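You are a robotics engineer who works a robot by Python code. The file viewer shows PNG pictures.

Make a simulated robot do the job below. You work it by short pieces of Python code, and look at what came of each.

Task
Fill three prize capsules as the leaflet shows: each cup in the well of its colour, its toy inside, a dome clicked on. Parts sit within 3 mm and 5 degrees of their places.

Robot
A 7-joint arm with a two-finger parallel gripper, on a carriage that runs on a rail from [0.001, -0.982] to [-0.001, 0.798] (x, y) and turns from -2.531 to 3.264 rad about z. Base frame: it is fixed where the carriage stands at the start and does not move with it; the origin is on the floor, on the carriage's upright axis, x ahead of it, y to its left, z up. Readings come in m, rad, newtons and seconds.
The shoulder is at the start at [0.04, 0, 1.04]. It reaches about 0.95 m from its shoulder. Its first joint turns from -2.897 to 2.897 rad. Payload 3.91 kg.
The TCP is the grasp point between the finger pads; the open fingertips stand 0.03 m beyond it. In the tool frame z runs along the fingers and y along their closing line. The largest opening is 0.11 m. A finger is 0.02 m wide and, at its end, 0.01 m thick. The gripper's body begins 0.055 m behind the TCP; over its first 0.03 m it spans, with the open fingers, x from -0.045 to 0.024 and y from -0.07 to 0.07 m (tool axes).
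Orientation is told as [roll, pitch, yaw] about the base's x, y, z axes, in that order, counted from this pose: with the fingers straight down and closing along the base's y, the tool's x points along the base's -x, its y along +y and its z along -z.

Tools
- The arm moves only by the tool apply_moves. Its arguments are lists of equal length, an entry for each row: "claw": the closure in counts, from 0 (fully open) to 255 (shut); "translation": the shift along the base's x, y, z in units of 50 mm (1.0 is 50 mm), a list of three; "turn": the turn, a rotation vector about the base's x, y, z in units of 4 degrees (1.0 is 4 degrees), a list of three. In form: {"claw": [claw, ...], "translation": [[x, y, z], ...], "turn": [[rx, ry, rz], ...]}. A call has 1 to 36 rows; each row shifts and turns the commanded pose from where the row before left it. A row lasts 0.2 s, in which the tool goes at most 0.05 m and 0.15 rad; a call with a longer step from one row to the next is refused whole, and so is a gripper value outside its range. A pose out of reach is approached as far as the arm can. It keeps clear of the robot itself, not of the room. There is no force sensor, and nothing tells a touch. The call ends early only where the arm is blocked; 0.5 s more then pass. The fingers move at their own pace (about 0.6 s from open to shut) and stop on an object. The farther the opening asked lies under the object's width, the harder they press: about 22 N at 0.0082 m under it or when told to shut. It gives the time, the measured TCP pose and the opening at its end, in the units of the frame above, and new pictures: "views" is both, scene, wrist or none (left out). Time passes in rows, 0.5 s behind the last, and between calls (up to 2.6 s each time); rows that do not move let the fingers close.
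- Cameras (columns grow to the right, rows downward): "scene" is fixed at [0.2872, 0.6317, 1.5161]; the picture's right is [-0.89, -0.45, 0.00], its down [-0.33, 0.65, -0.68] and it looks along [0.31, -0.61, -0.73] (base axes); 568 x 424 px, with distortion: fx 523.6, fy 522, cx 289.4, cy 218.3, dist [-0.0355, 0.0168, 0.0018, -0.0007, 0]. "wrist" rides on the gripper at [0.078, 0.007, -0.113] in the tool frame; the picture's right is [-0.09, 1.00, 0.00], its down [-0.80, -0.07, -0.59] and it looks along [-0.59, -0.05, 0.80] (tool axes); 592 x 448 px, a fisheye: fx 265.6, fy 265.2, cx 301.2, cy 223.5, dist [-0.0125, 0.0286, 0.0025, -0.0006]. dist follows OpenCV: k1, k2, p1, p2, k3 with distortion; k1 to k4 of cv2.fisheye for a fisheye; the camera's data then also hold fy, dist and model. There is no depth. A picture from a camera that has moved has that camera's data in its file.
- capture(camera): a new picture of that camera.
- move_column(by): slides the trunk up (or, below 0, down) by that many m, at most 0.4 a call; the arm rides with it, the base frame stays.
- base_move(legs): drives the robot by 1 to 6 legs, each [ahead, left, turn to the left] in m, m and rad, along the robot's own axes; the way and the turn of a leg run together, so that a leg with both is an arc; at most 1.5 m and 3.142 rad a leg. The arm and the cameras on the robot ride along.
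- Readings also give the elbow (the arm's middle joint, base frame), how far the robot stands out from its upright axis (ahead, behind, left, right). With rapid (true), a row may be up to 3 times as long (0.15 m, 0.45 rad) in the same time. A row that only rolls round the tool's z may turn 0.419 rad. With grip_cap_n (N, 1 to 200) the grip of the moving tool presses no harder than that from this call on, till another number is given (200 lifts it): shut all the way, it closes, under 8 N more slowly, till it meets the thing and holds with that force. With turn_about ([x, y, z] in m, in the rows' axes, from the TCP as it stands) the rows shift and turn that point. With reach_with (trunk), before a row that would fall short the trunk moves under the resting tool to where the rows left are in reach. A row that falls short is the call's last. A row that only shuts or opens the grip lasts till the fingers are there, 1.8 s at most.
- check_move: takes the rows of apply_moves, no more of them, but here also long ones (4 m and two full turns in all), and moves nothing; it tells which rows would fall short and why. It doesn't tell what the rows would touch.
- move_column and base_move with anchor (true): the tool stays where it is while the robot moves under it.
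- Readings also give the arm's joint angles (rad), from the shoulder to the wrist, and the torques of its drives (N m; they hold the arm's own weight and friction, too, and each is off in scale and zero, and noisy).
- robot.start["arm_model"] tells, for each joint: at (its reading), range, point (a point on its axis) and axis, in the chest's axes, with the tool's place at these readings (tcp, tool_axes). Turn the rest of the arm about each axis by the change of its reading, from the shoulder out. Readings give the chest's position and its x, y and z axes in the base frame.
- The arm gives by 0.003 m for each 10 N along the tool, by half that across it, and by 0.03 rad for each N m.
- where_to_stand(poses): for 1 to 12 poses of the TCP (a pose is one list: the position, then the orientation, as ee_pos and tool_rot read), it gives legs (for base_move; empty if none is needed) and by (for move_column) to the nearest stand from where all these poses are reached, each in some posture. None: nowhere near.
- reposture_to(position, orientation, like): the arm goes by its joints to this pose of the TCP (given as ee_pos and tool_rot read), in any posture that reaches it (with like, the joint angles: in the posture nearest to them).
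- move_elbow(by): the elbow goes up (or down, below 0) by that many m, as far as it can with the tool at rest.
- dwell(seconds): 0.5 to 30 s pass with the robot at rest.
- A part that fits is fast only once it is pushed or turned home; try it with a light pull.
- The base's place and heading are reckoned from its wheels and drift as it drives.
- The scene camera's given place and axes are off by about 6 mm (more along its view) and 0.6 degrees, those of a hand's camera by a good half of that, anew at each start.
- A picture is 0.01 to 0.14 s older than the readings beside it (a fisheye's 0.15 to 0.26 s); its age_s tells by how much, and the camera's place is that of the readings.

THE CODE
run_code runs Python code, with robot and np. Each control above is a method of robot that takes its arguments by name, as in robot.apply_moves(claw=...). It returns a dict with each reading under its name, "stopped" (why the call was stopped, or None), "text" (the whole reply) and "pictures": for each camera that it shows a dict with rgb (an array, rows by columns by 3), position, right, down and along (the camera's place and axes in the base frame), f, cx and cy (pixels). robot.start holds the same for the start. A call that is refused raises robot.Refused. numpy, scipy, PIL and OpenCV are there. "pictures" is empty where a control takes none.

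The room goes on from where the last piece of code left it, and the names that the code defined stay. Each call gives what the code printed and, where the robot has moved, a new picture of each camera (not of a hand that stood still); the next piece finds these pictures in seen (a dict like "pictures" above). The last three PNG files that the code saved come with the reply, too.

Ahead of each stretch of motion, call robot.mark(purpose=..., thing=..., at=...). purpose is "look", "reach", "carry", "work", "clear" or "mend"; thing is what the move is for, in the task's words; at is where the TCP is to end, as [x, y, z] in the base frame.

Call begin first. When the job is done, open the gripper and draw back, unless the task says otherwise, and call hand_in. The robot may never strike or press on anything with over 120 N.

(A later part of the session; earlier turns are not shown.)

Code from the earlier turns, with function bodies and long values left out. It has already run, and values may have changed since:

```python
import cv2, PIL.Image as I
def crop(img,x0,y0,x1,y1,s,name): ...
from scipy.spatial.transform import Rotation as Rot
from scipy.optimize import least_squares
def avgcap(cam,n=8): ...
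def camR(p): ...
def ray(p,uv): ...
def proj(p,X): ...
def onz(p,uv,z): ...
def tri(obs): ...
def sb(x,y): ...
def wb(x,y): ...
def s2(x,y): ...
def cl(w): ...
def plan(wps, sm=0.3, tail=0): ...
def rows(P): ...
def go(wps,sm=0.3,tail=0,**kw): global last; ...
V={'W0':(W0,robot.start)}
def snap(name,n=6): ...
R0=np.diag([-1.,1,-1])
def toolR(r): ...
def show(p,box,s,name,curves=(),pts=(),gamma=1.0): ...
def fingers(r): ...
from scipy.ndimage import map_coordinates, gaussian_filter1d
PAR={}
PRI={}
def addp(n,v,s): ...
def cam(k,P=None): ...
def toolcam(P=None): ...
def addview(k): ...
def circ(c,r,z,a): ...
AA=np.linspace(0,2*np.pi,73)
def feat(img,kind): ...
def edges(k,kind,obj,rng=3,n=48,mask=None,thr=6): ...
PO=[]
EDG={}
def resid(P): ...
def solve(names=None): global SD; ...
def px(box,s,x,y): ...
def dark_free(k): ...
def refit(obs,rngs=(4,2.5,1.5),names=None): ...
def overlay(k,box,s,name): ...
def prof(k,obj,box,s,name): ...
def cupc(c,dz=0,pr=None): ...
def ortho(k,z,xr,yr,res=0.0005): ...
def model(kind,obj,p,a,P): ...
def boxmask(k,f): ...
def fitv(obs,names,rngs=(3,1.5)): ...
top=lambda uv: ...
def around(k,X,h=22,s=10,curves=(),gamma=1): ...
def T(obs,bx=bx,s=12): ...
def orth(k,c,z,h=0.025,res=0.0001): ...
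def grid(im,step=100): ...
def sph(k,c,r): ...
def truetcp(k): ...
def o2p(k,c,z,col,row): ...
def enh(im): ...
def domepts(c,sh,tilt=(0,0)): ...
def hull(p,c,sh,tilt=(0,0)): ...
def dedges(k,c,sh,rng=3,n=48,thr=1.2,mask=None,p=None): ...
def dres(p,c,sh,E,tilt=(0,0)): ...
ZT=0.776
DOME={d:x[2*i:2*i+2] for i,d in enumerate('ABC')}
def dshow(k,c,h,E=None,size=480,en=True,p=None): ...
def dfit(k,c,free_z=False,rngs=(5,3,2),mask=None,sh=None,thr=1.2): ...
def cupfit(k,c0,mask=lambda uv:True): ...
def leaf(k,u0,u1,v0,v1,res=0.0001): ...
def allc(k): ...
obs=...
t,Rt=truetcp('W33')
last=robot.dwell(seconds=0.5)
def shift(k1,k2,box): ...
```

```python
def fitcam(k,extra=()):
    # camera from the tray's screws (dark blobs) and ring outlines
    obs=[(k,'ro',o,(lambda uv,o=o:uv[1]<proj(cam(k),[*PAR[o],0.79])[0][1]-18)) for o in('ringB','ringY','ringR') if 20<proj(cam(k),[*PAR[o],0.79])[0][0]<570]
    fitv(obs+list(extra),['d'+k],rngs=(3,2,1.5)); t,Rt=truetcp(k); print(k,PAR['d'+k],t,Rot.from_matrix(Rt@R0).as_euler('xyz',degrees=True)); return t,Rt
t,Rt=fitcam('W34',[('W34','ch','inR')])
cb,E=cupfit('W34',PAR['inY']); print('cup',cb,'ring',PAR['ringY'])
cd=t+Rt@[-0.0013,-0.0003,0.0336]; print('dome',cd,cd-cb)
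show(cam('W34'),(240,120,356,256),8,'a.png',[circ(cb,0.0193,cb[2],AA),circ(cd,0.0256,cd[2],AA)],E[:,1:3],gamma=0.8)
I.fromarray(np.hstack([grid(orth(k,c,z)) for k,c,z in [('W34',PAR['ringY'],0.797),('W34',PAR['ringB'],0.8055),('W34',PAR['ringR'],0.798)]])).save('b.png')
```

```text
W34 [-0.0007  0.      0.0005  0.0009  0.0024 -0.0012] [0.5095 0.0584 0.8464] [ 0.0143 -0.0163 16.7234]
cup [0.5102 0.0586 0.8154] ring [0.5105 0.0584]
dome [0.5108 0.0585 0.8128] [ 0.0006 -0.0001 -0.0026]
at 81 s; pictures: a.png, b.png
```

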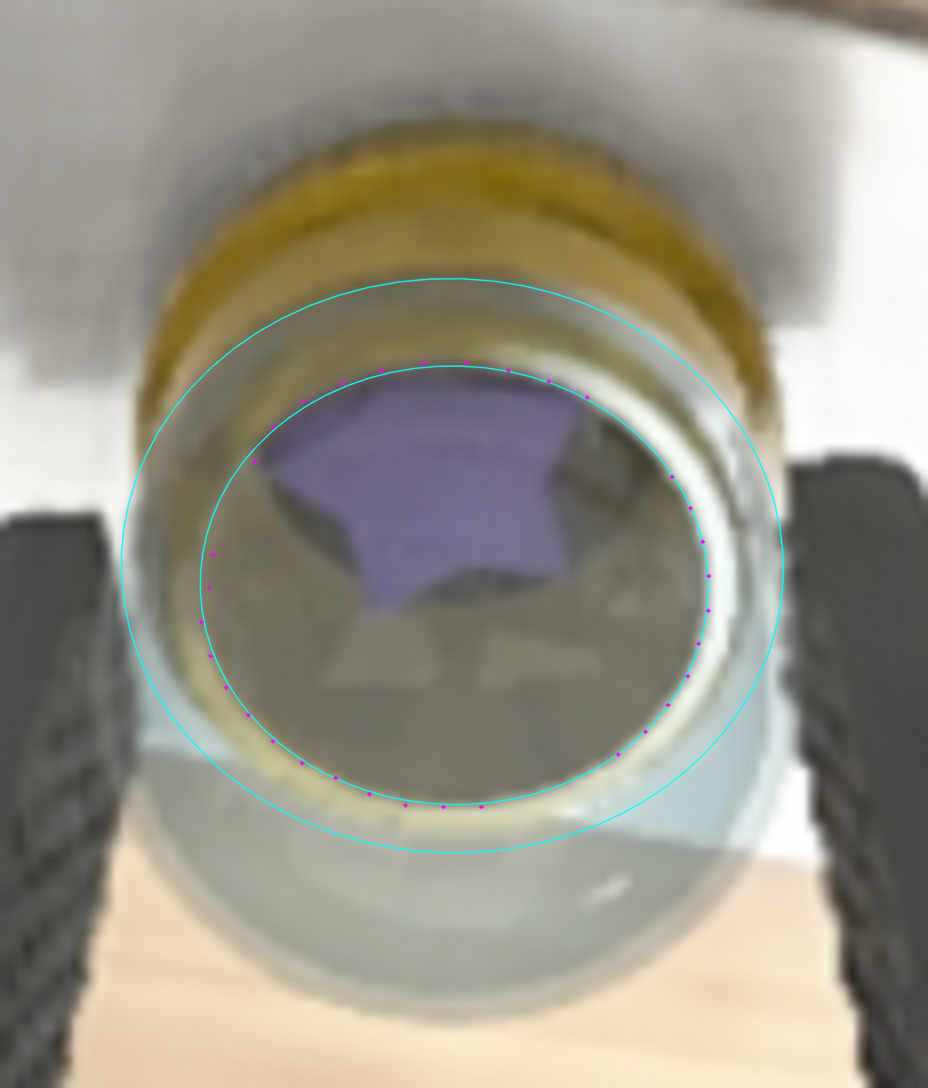

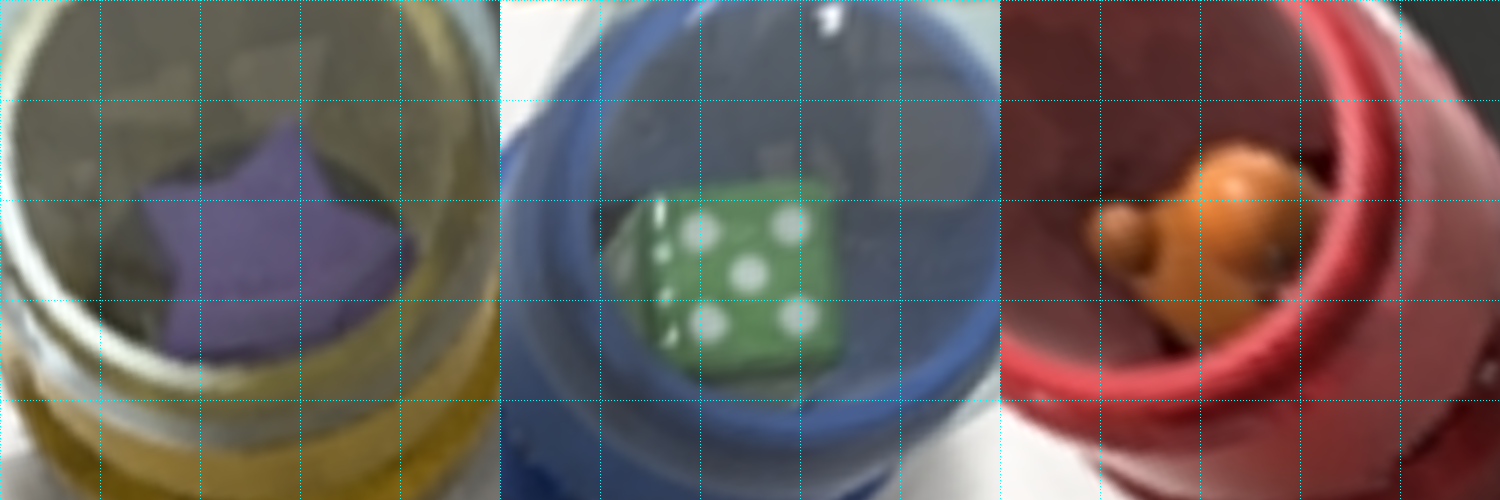

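```python
robot.mark(purpose='work',thing='dome',at=[0.5097,0.0584,0.842])
r=go([dict(d=[-0.0004,0,-0.003],v=0.018),dict(d=[0,0,-0.0094],v=0.018)],sm=0.2,tail=1)
snap('W35',8); addview('W35')
t,Rt=fitcam('W35',[('W35','ch','inR')])
cb,E=cupfit('W35',PAR['inY']); print('cup',cb,t-cb)
I.fromarray(np.hstack([show(cam(k),(240,120,356,256),5,None,gamma=0.7) for k in('W27','W32','W35')])).save('a.png')
print('dome slip',shift('W34','W35',(275,238,320,252)))
```

```text
n 6 stopped None cmd [0.5096 0.0584 0.8346] [ 0.  0. 17.] ee [0.5101, 0.0592, 0.843] err mm [0.5 0.8 8.4] rot [-0.001, -0.006, 0.294] w 0.0492 tq [-0.07, -7.93, -0.1, -1.35, 0.1, -0.3, -0.09]
W35 [ 0.0005 -0.0001  0.0006  0.0002 -0.0009 -0.001 ] [0.5091 0.0582 0.8436] [ 0.0498 -0.4229 16.607 ]
cup [0.5102 0.0584 0.8154] [-0.0011 -0.0003  0.0282]
dome slip [-0.15  0.19]
at 83 s; pictures: scene, wrist, a.png
```

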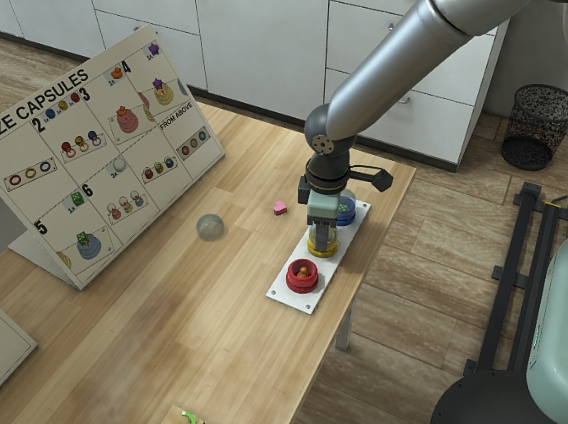

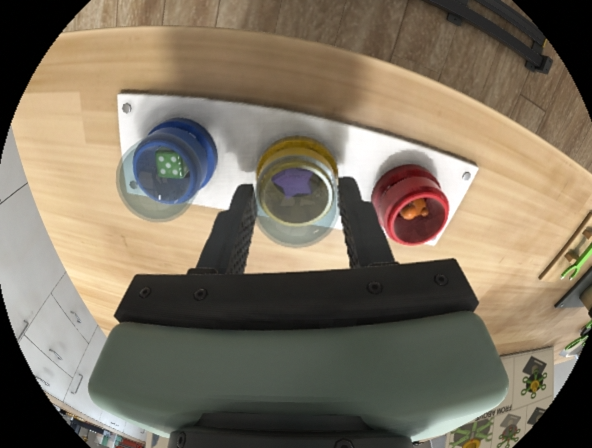

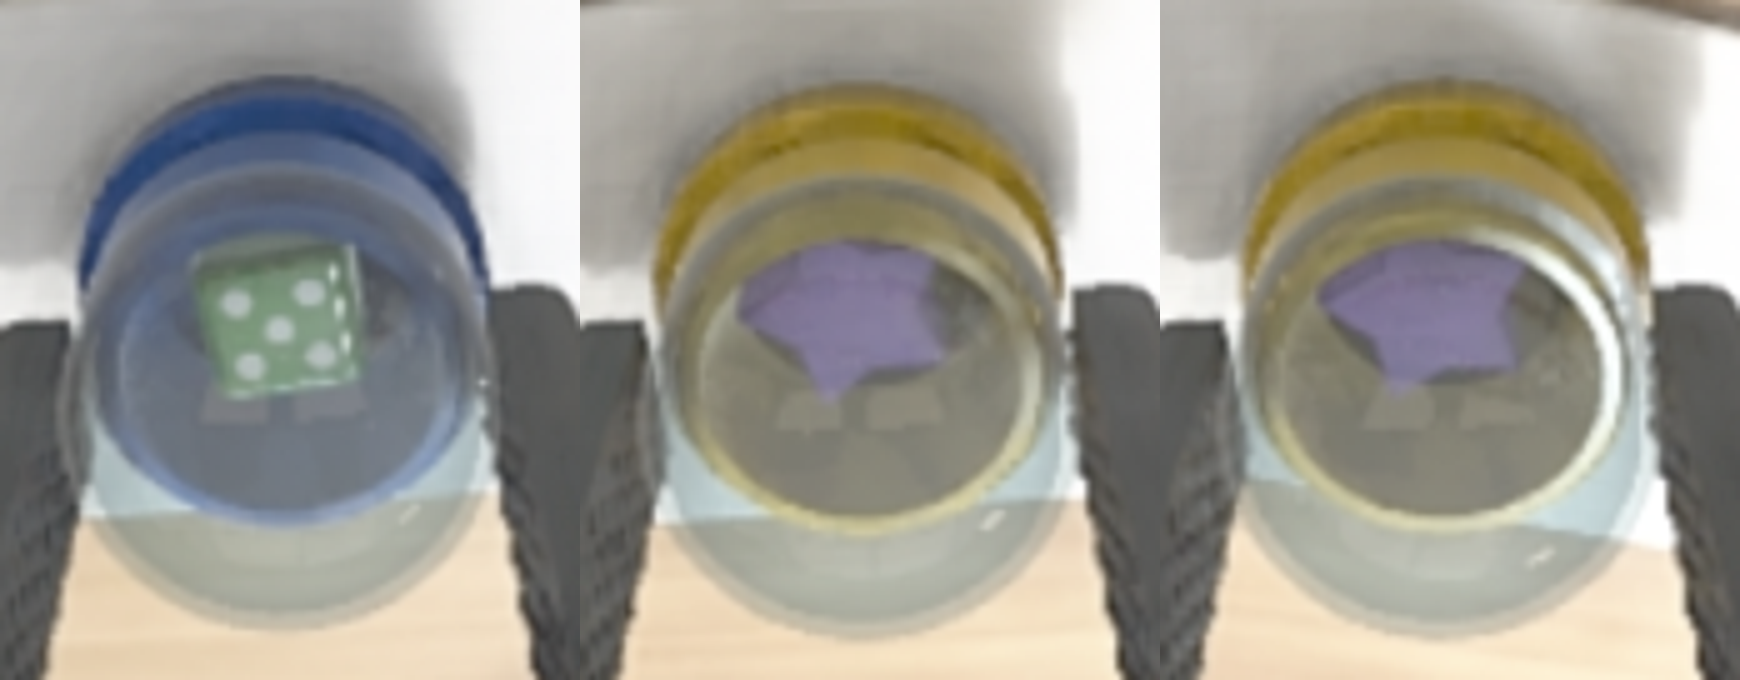

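```python
r=go([dict(d=[0,0,0.0129],v=0.025)],sm=0.2,tail=1)
snap('W36',8); addview('W36')
t,Rt=fitcam('W36',[('W36','ch','inR')])
print('star vs hand',shift('W35','W36',(275,172,315,200)),'rim',shift('W35','W36',(275,218,320,230)),'screw',shift('W35','W36',(118,100,136,117)))
I.fromarray(np.hstack([show(cam(k),(240,120,356,256),5,None,gamma=0.7) for k in('W34','W35','W36')])).save('a.png')
```

```text
n 5 stopped None cmd [0.5096 0.0584 0.8475] [ 0.  0. 17.] ee [0.5091, 0.0592, 0.8474] err mm [-0.5  0.8 -0.1] rot [0.0, 0.0, 0.293] w 0.0493 tq [0.25, -18.18, -0.05, -4.36, 0.08, 0.05, 0.01]
W36 [-0.0006  0.0004 -0.0006  0.0008  0.0032 -0.0005] [0.5086 0.0583 0.8462] [ 0.0727  0.1026 16.7218]
star vs hand [-0.    0.09] rim [-0.03 -0.05] screw [1.38 0.18]
at 84 s; pictures: scene, wrist, a.png
```

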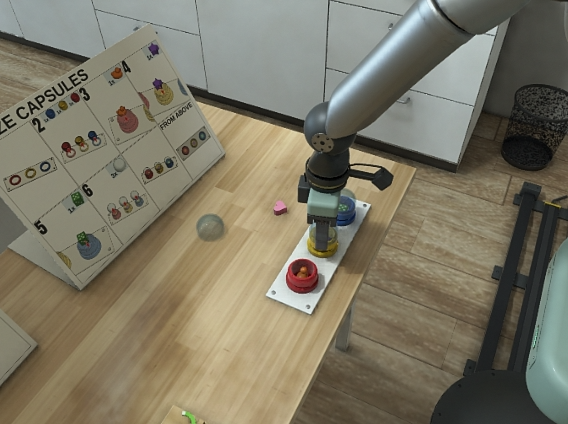

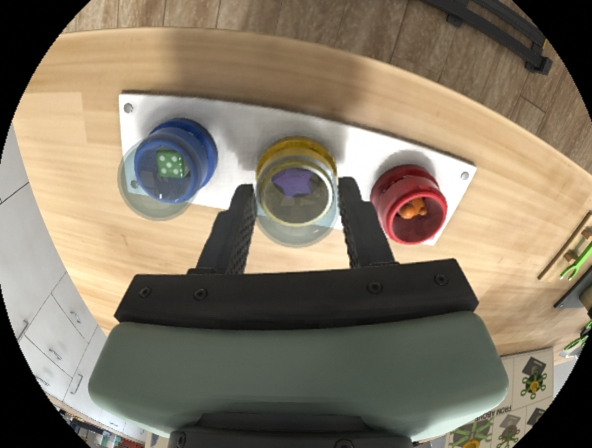

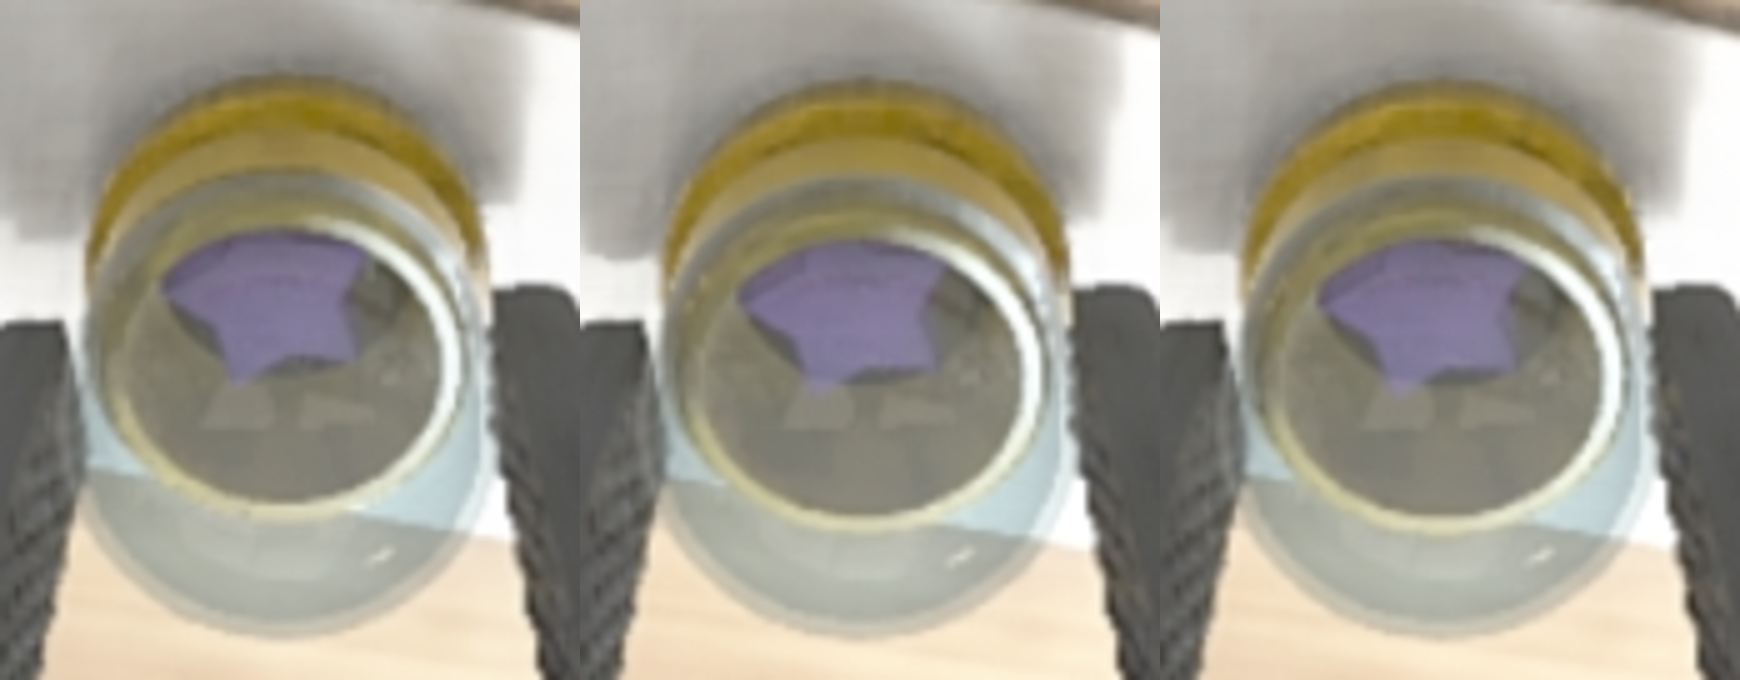

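```python
for nm,b in [('screw L',(118,100,136,117)),('screw R',(458,166,476,184)),('ring near',(280,131,318,141)),('cup near rim',(280,163,318,172)),('cup far rim',(275,218,320,228)),('cup right rim',(324,182,334,206)),('cup left rim',(258,182,270,206)),('tray far edge R',(328,224,338,232)),('red cup',(372,165,450,245)),('blue cup',(135,118,218,200))]:
    print(nm,'press->pull',shift('W35','W36',b),' press->earlier pull',shift('W35','W34',b))
I.fromarray(np.hstack([around(k,[0.51,0.058,0.812],22,12) for k in('SW34','SW35','SW36')])).save('c.png')
```

```text
screw L press->pull [1.38 0.18]  press->earlier pull [ 2.79 -1.03]
screw R press->pull [-1.7   0.04]  press->earlier pull [-2.02 -1.13]
ring near press->pull [-0.47 -0.04]  press->earlier pull [-0.36 -1.2 ]
cup near rim press->pull [-0.12 -0.19]  press->earlier pull [-0.52 -2.55]
cup far rim press->pull [-0.02 -0.05]  press->earlier pull [ 0.26 -2.58]
cup right rim press->pull [ 0.08 -0.14]  press->earlier pull [-0.2  -2.48]
cup left rim press->pull [-0.01  0.3 ]  press->earlier pull [ 0.82 -2.03]
tray far edge R press->pull [ 0.1  -0.21]  press->earlier pull [ 0.8  -1.65]
red cup press->pull [-1.25 -0.65]  press->earlier pull [-1.35 -2.02]
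blue cup press->pull [ 0.57 -0.37]  press->earlier pull [ 1.74 -1.72]
SW34 (np.int64(301), np.int64(213)) 12
SW35 (np.int64(301), np.int64(213)) 12
SW36 (np.int64(301), np.int64(213)) 12
at 84 s; pictures: c.png
```

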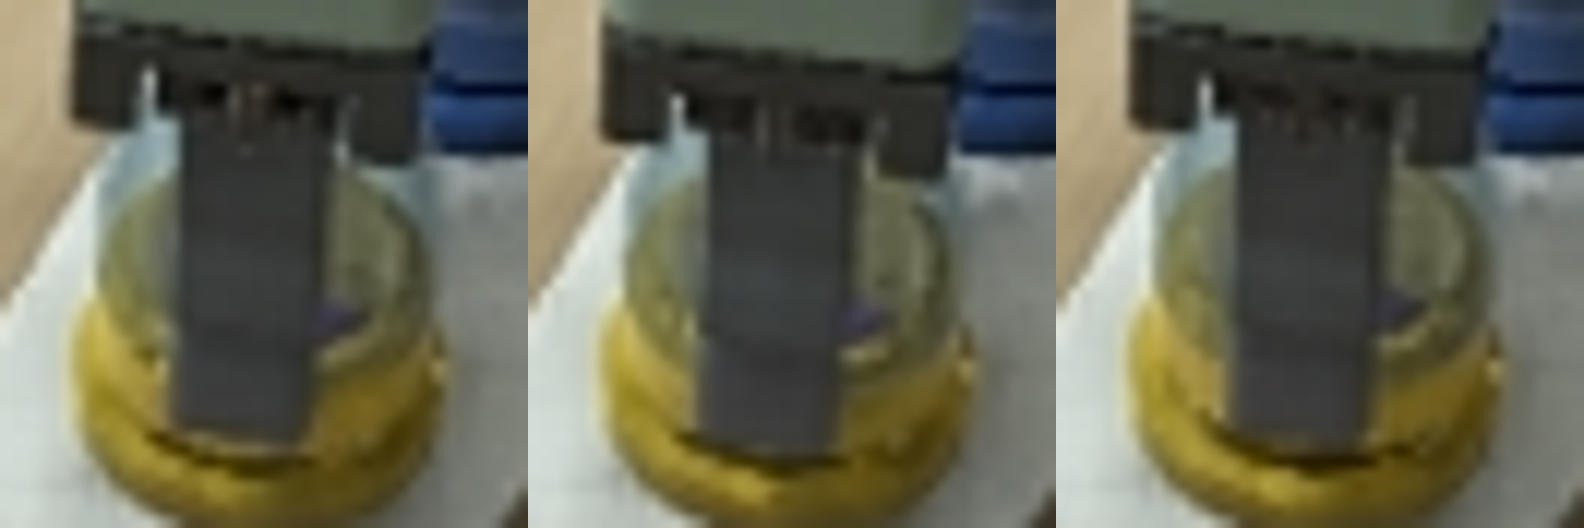

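```python
r=go([dict(d=[0.0008,-0.0002,0.002],yaw=27,t=0.5)],sm=0.2,tail=1)
snap('W37',8); addview('W37')
t,Rt=fitcam('W37',[('W37','ch','inR')])
for nm,b in [('star',(275,172,315,200)),('ring near',(280,131,318,141)),('cup near rim',(280,163,318,172)),('cup far rim',(275,218,320,228))]: print(nm,shift('W35','W37',b))
cb,E=cupfit('W37',[0.5105,0.0584,t[2]-0.0282]); print('cup',cb,t-cb)
I.fromarray(np.hstack([show(cam(k),(240,120,356,256),5,None,gamma=0.7) for k in('W35','W36','W37')])).save('a.png')
I.fromarray(np.hstack([grid(orth(k,c,z)) for k,c,z in [('W37',PAR['ringY'],0.797+t[2]-0.8436),('W37',PAR['ringB'],0.8055)]])).save('b.png')
```

```text
n 5 stopped None cmd [0.5104 0.0582 0.8495] [ 0.  0. 27.] ee [0.5101, 0.0575, 0.8496] err mm [-0.3 -0.7  0.1] rot [-0.001, -0.002, 0.472] w 0.0493 tq [0.43, -18.32, -0.01, -4.97, 0.08, 0.09, -0.1]
W37 [-0.001  -0.0002 -0.0002  0.0001  0.0042 -0.0034] [0.5093 0.0573 0.8493] [ 0.1475  0.0949 26.8299]
star [-0.43  0.59]
ring near [ 0.58 -1.78]
cup near rim [ 2.91 -0.77]
cup far rim [ 0.18 -0.1 ]
cup [0.51   0.0575 0.8211] [-0.0006 -0.0003  0.0282]
at 85 s; pictures: scene, wrist, a.png, b.png
```

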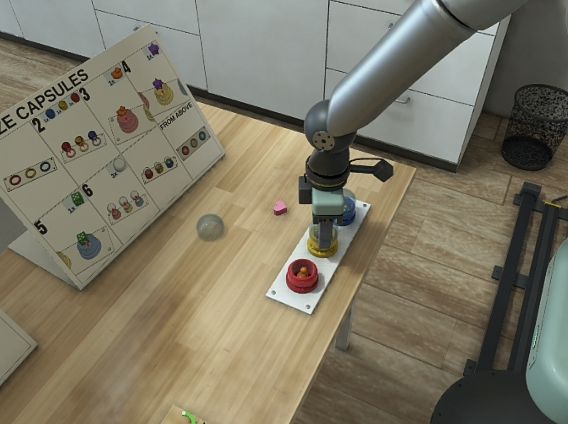

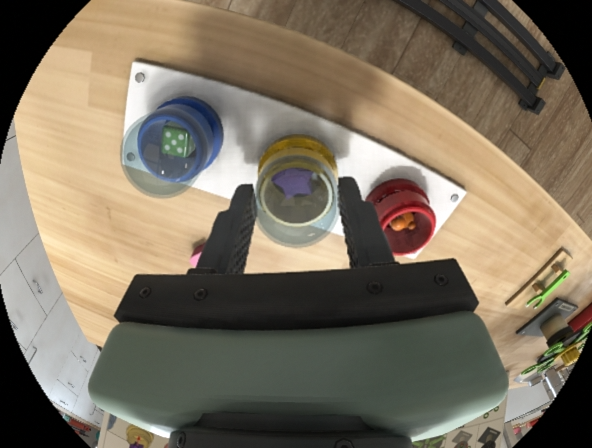

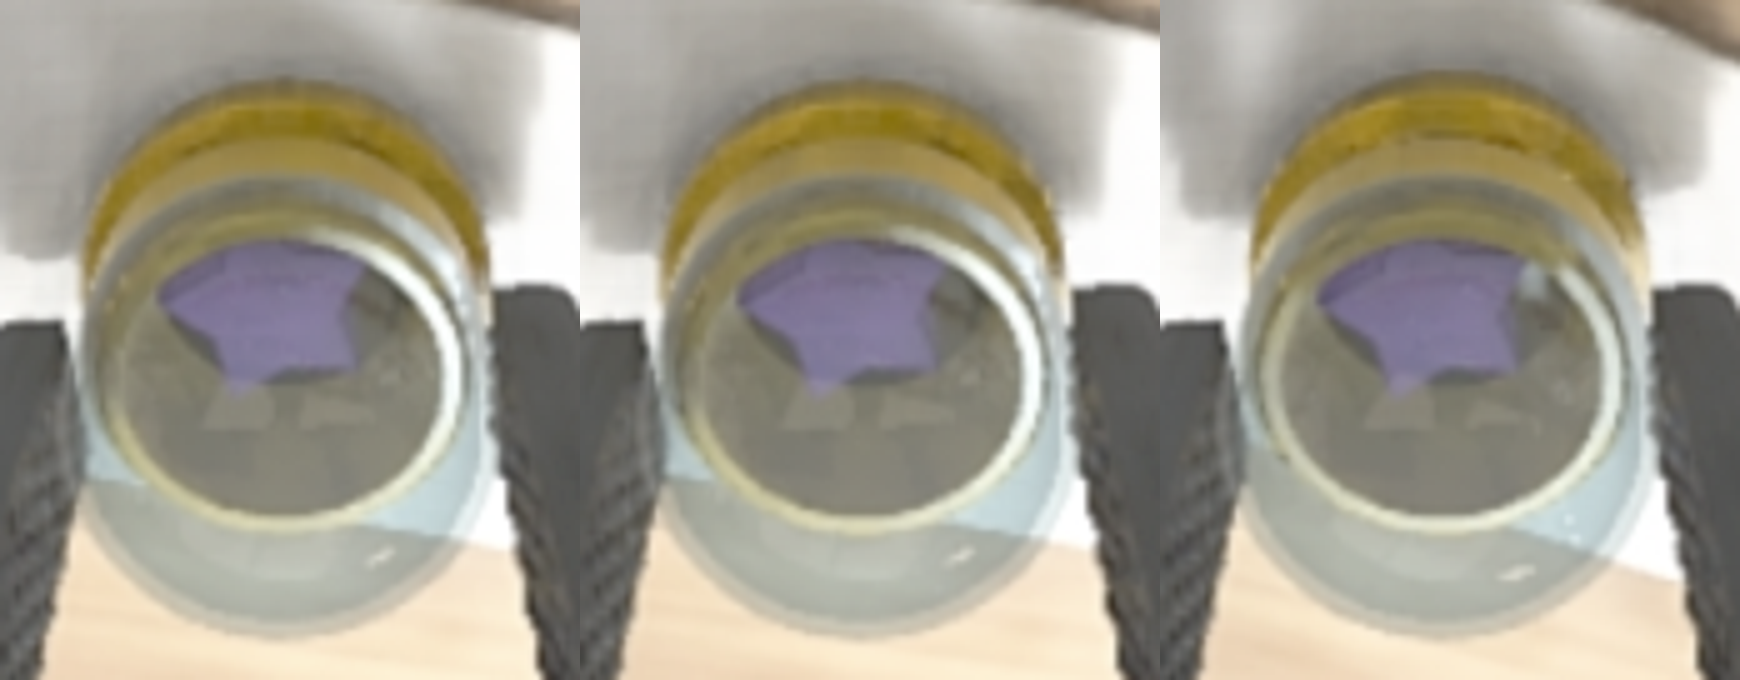

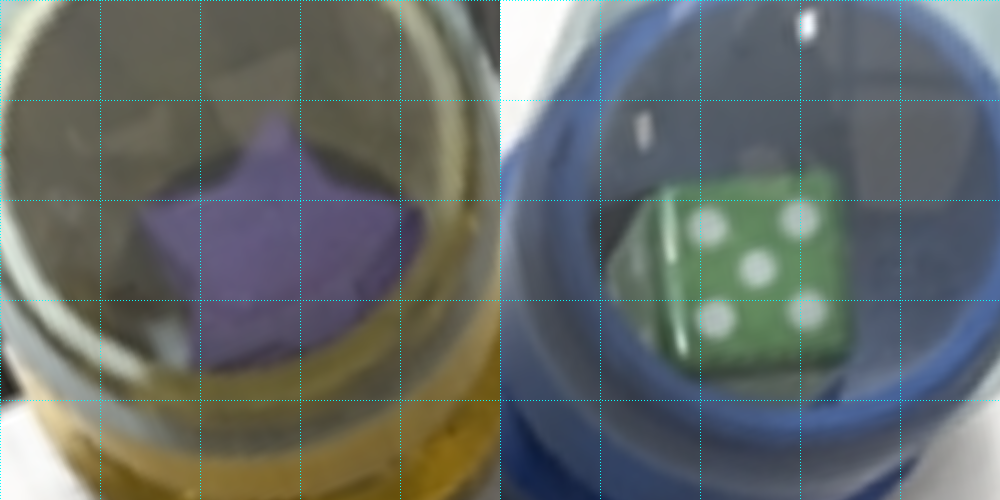

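```python
r=go([dict(d=[0.0004,0.0012,-0.002],v=0.02),dict(d=[0,0,-0.005],v=0.02)],sm=0.15)
robot.mark(purpose='clear',thing='dome',at=[0.5108,0.0594,0.8435])
go([dict(d=[0,0,0.001],w=0.066,t=0.3)],sm=0.1)
robot.mark(purpose='reach',thing='dome',at=[0.7152,0.1133,0.810])
go([dict(d=[0,0,0.02],v=0.1),dict(p=[0.533,0.0705,0.884],v=0.14),dict(p=[0.704,0.111,0.866],w=0.075,yaw=0),dict(p=[0.7148,0.1137,0.845],v=0.08)],tail=1)
snap('W38'); addview('W38')
c,E=dfit('W38',[*DOME['C'],ZT]); t=truetcp('W38')[0]; print(c,t,c-t, dfit('W38',c,True)[0]-t)
I.fromarray(np.hstack([dshow('W38',c,50,E,768),around('SW38',[0.51,0.058,0.815],64,6)])).save('a.png')
```

```text
n 3 stopped None cmd [0.5108 0.0594 0.8425] [ 0.  0. 27.] ee [0.5097, 0.0601, 0.8436] err mm [-1.1  0.7  1.1] rot [0.001, -0.002, 0.472] w 0.0493 tq [0.15, -16.19, 0.06, -4.63, 0.12, -0.22, -0.03]
n 2 stopped None cmd [0.5108 0.0594 0.8435] [ 0.  0. 27.] ee [0.5097, 0.0601, 0.8435] err mm [-1.1  0.7  0. ] rot [0.003, 0.001, 0.472] w 0.0656 tq [-0.4, -18.91, -0.06, -4.38, 0.03, 0.05, 0.05]
n 11 stopped None cmd [0.7148 0.1137 0.845 ] [0. 0. 0.] ee [0.7153, 0.114, 0.8442] err mm [ 0.5  0.3 -0.8] rot [0.001, -0.003, -0.003] w 0.0747 tq [-0.06, -26.52, -0.43, -7.2, 0.08, -0.05, -0.06]
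[0.7156 0.1134 0.776 ] [0.7144 0.115  0.8437] [ 0.0011 -0.0016 -0.0677] [ 0.0005 -0.0016 -0.0665]
SW38 (np.int64(259), np.int64(170)) 6
at 89 s; pictures: scene, wrist, a.png
```

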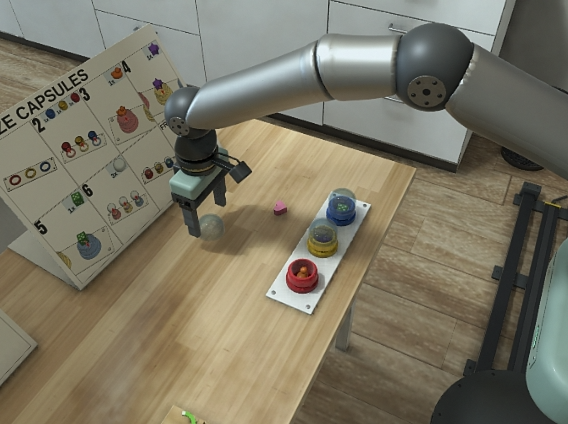

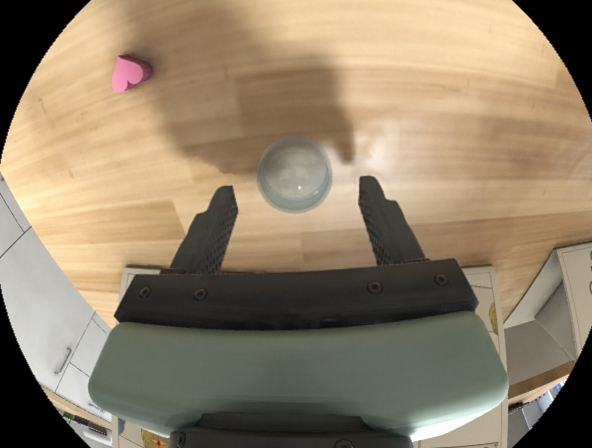

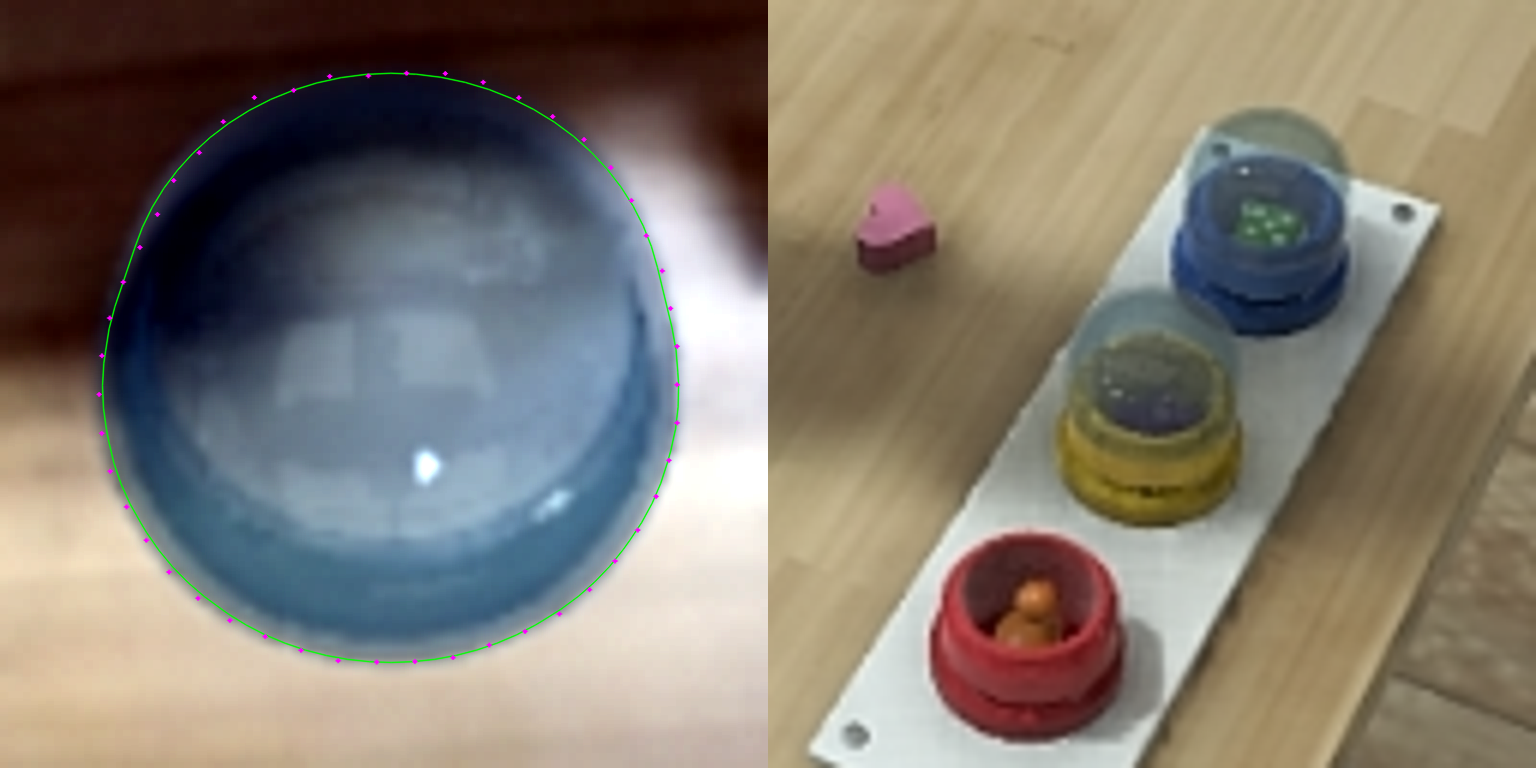

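```python
r=go([dict(p=[0.7158,0.1122,0.8103],v=0.07,w=0.064),dict(t=0.15),dict(w=0.040,t=0.45)],sm=0.2,tail=1)
snap('W39',5); addview('W39')
t39=truetcp('W39')[0]; c39,E=dfit('W39',t39+[0,0,-0.0336]); print(c39,t39,c39-t39)
ims=[show(cam('W39'),(240,120,356,256),7,None,gamma=0.7)]
if 0.046<r['gripper_width']<0.053:
    robot.mark(purpose='carry',thing='dome',at=[0.5107,0.1443,0.845])
    go([dict(d=[-0.003,0.001,0.028],v=0.1),dict(p=[0.64,0.134,0.868],v=0.18),dict(p=[0.57,0.1443,0.868],v=0.2),dict(p=[0.515,0.1443,0.867],v=0.15),dict(p=[0.5107,0.1443,0.856],v=0.05)],tail=1)
    snap('W40',8); addview('W40')
    t,Rt=fitcam('W40')
    cb,E=cupfit('W40',PAR['inR']); print('cup',cb,PAR['inR'],len(E),'tcp-cup',t-cb)
    c40,E2=dfit('W40',t+[0.001,0,-0.0336],rngs=(2,1.5),mask=lambda uv:uv[1]>220); print('dome',c40-t, 'vs W26/W31',shift('W26','W40',(275,238,320,252)),shift('W31','W40',(275,238,320,252)))
    cd=t+[0.0,-0.0003,-0.0336]
    ims.append(show(cam('W40'),(240,120,356,256),7,None,[circ(cb,0.0193,cb[2],AA),circ(cd,0.0256,cd[2],AA),circ(cd,0.023,cd[2],AA)],E[:,1:3],gamma=0.8))
I.fromarray(np.hstack(ims)).save('a.png')
```

```text
n 8 stopped None cmd [0.7158 0.1122 0.8103] [0. 0. 0.] ee [0.7156, 0.113, 0.8098] err mm [-0.2  0.8 -0.5] rot [0.001, -0.003, -0.003] w 0.0494 tq [-0.17, -26.53, -0.85, -7.0, 0.09, 0.05, -0.09]
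[0.7166 0.1128 0.7759] [0.7156 0.1131 0.8095] [ 0.001  -0.0004 -0.0336]
n 11 stopped None cmd [0.5107 0.1443 0.856 ] [0. 0. 0.] ee [0.5116, 0.1445, 0.855] err mm [ 0.9  0.2 -1. ] rot [0.001, -0.003, -0.003] w 0.0494 tq [0.86, -18.56, -0.59, -5.28, 0.09, -0.03, -0.07]
W40 [-0.0004  0.0001  0.0001 -0.0005  0.0011  0.0007] [0.5117 0.1451 0.855 ] [ 0.0413 -0.014  -0.0972]
cup [0.5097 0.144  0.8158] [0.5107 0.1445 0.8158] 27 tcp-cup [0.0021 0.0011 0.0392]
dome [ 0.0014 -0.0004 -0.0336] vs W26/W31 [1.1  0.13] [ 0.81 -1.34]
at 93 s; pictures: scene, wrist, a.png
```

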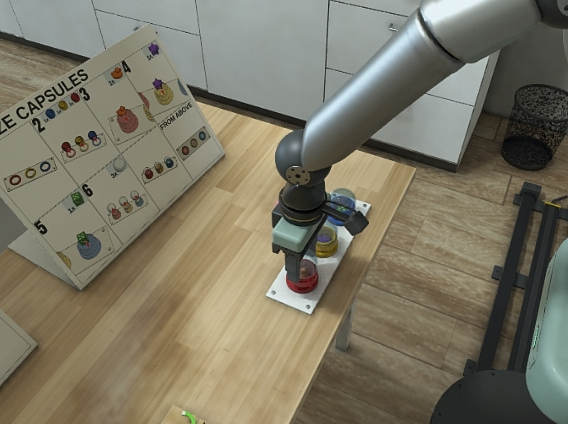

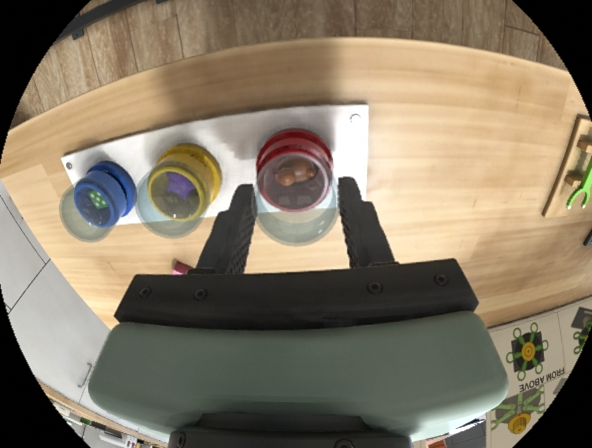

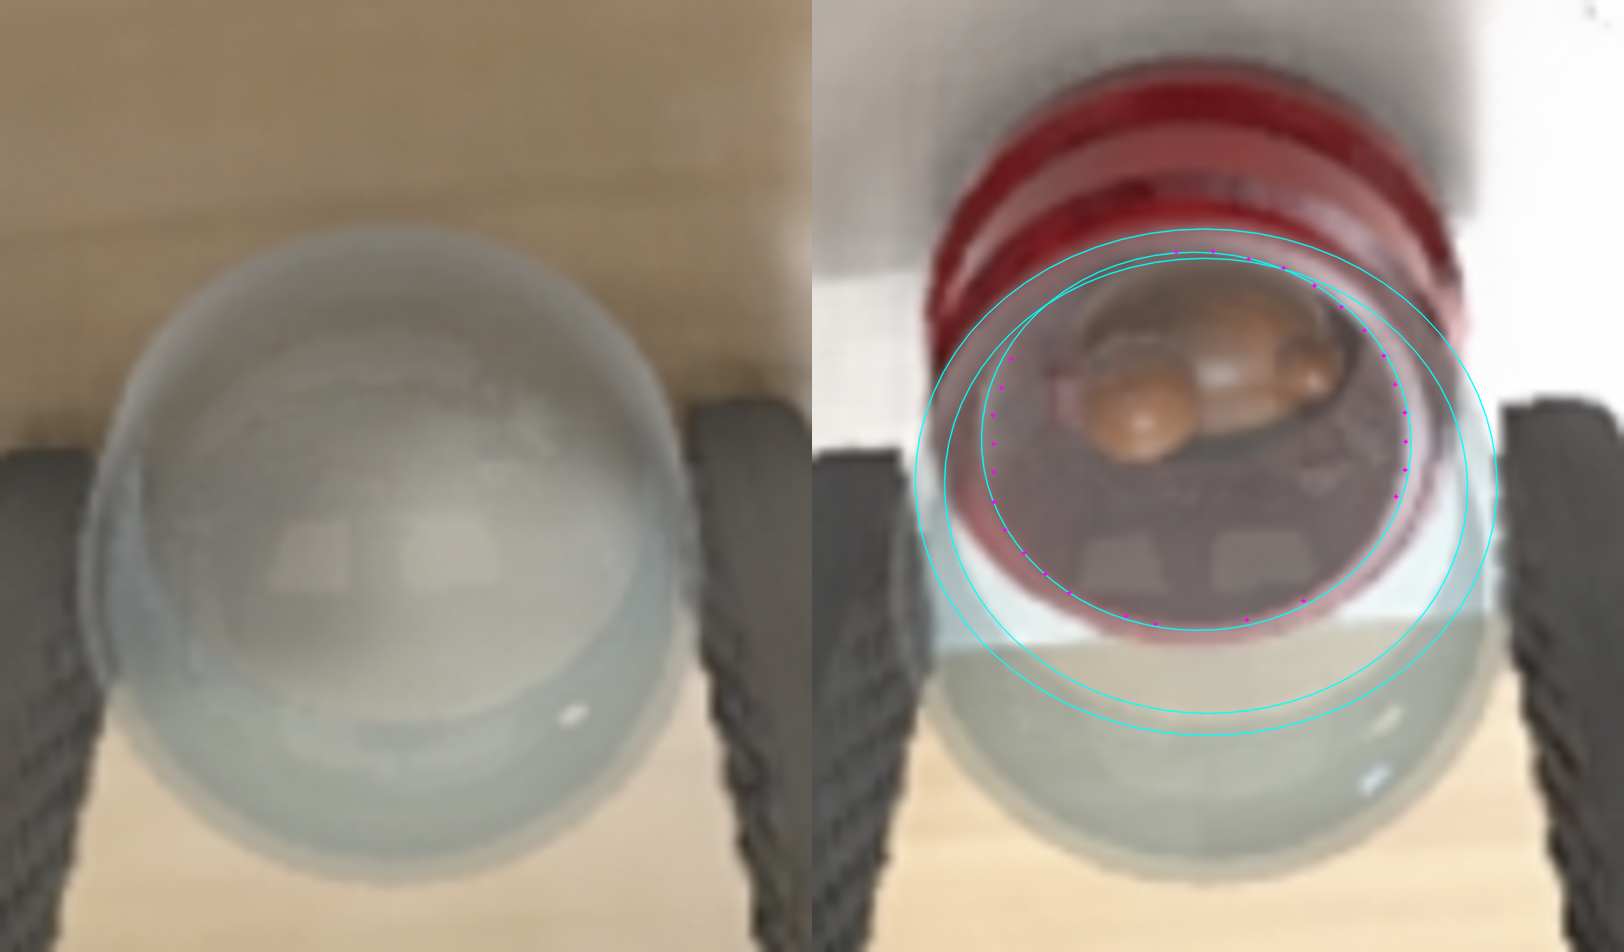

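```python
robot.mark(purpose='work',thing='dome',at=[0.5091,0.1436,0.843])
r=go([dict(d=[-0.0016,-0.0007,-0.003],v=0.018),dict(d=[0,0,-0.0186],v=0.018)],sm=0.2,tail=1)
snap('W41',8); addview('W41')
t,Rt=fitcam('W41')
cb,E=cupfit('W41',PAR['inR']); print('cup',cb,t-cb)
I.fromarray(np.hstack([show(cam(k),(240,120,356,256),5,None,gamma=0.7) for k in('W27','W35','W41')])).save('a.png')
print('dome slip',shift('W40','W41',(275,238,320,252)))
```

```text
n 9 stopped None cmd [0.5091 0.1436 0.8344] [0. 0. 0.] ee [0.5102, 0.1437, 0.8424] err mm [1.1 0.1 8. ] rot [0.001, -0.007, -0.001] w 0.0494 tq [-0.91, -9.04, 0.44, -0.33, 0.23, -0.23, 0.0]
W41 [-0.0002  0.0001 -0.0001  0.0008  0.0008  0.0001] [0.51   0.1445 0.8428] [ 0.1858 -0.4217 -0.1648]
cup [0.511  0.1453 0.8158] [-0.001  -0.0008  0.027 ]
dome slip [0.01 0.64]
at 95 s; pictures: scene, wrist, a.png
```

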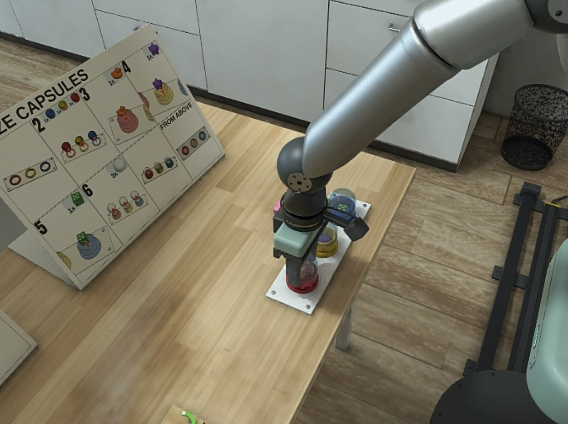

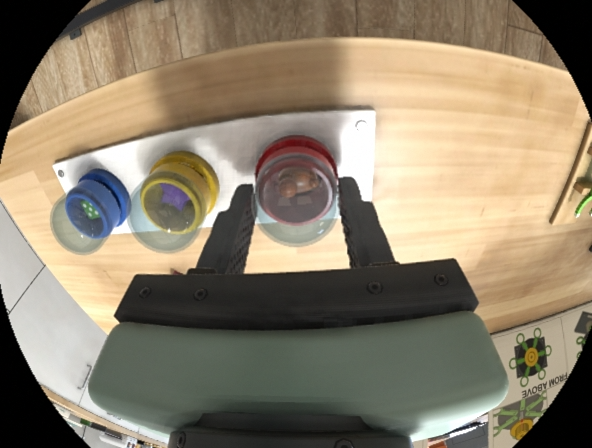

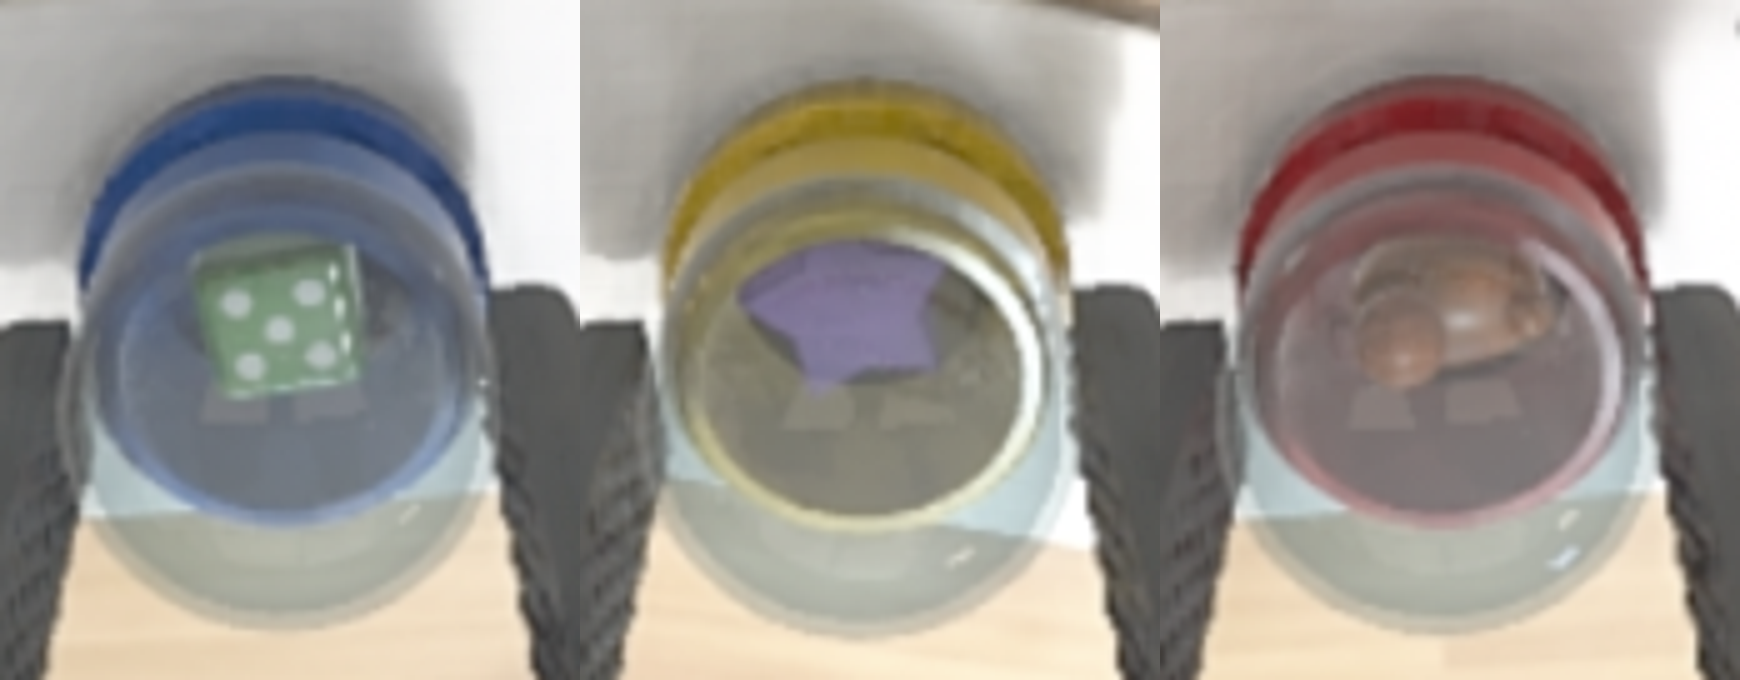

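```python
r=go([dict(d=[0.0005,0,0.0145],v=0.025)],sm=0.2,tail=1)
snap('W42',8); addview('W42')
t,Rt=fitcam('W42')
for nm,b in [('duck',(277,170,320,200)),('ring near',(280,130,318,140)),('cup far rim',(275,217,320,228)),('yellow cup',(142,152,220,230))]: print(nm,shift('W41','W42',b))
I.fromarray(np.hstack([show(cam(k),(240,120,356,256),6,None,gamma=0.7) for k in('W41','W42')])).save('a.png')
I.fromarray(np.hstack([grid(orth(k,c,z)) for k,c,z in [('W42',PAR['ringR'],0.798+t[2]-0.843),('W42',PAR['ringY'],0.797),('W42',PAR['ringB'],0.8055)]])).save('b.png')
```

```text
n 5 stopped None cmd [0.5096 0.1436 0.8489] [0. 0. 0.] ee [0.5087, 0.1435, 0.8493] err mm [-0.9 -0.1  0.4] rot [0.001, -0.007, -0.001] w 0.0495 tq [-0.37, -18.84, -0.12, -3.75, 0.26, 0.81, -0.03]
W42 [-0.0006  0.0002 -0.0004  0.0014  0.0022  0.0001] [0.5096 0.1444 0.847 ] [ 0.082  -0.3739 -0.1412]
duck [0.14 0.28]
ring near [ 0.59 -1.33]
cup far rim [-0.13  0.3 ]
yellow cup [ 2.01 -2.8 ]
at 96 s; pictures: scene, wrist, a.png, b.png
```

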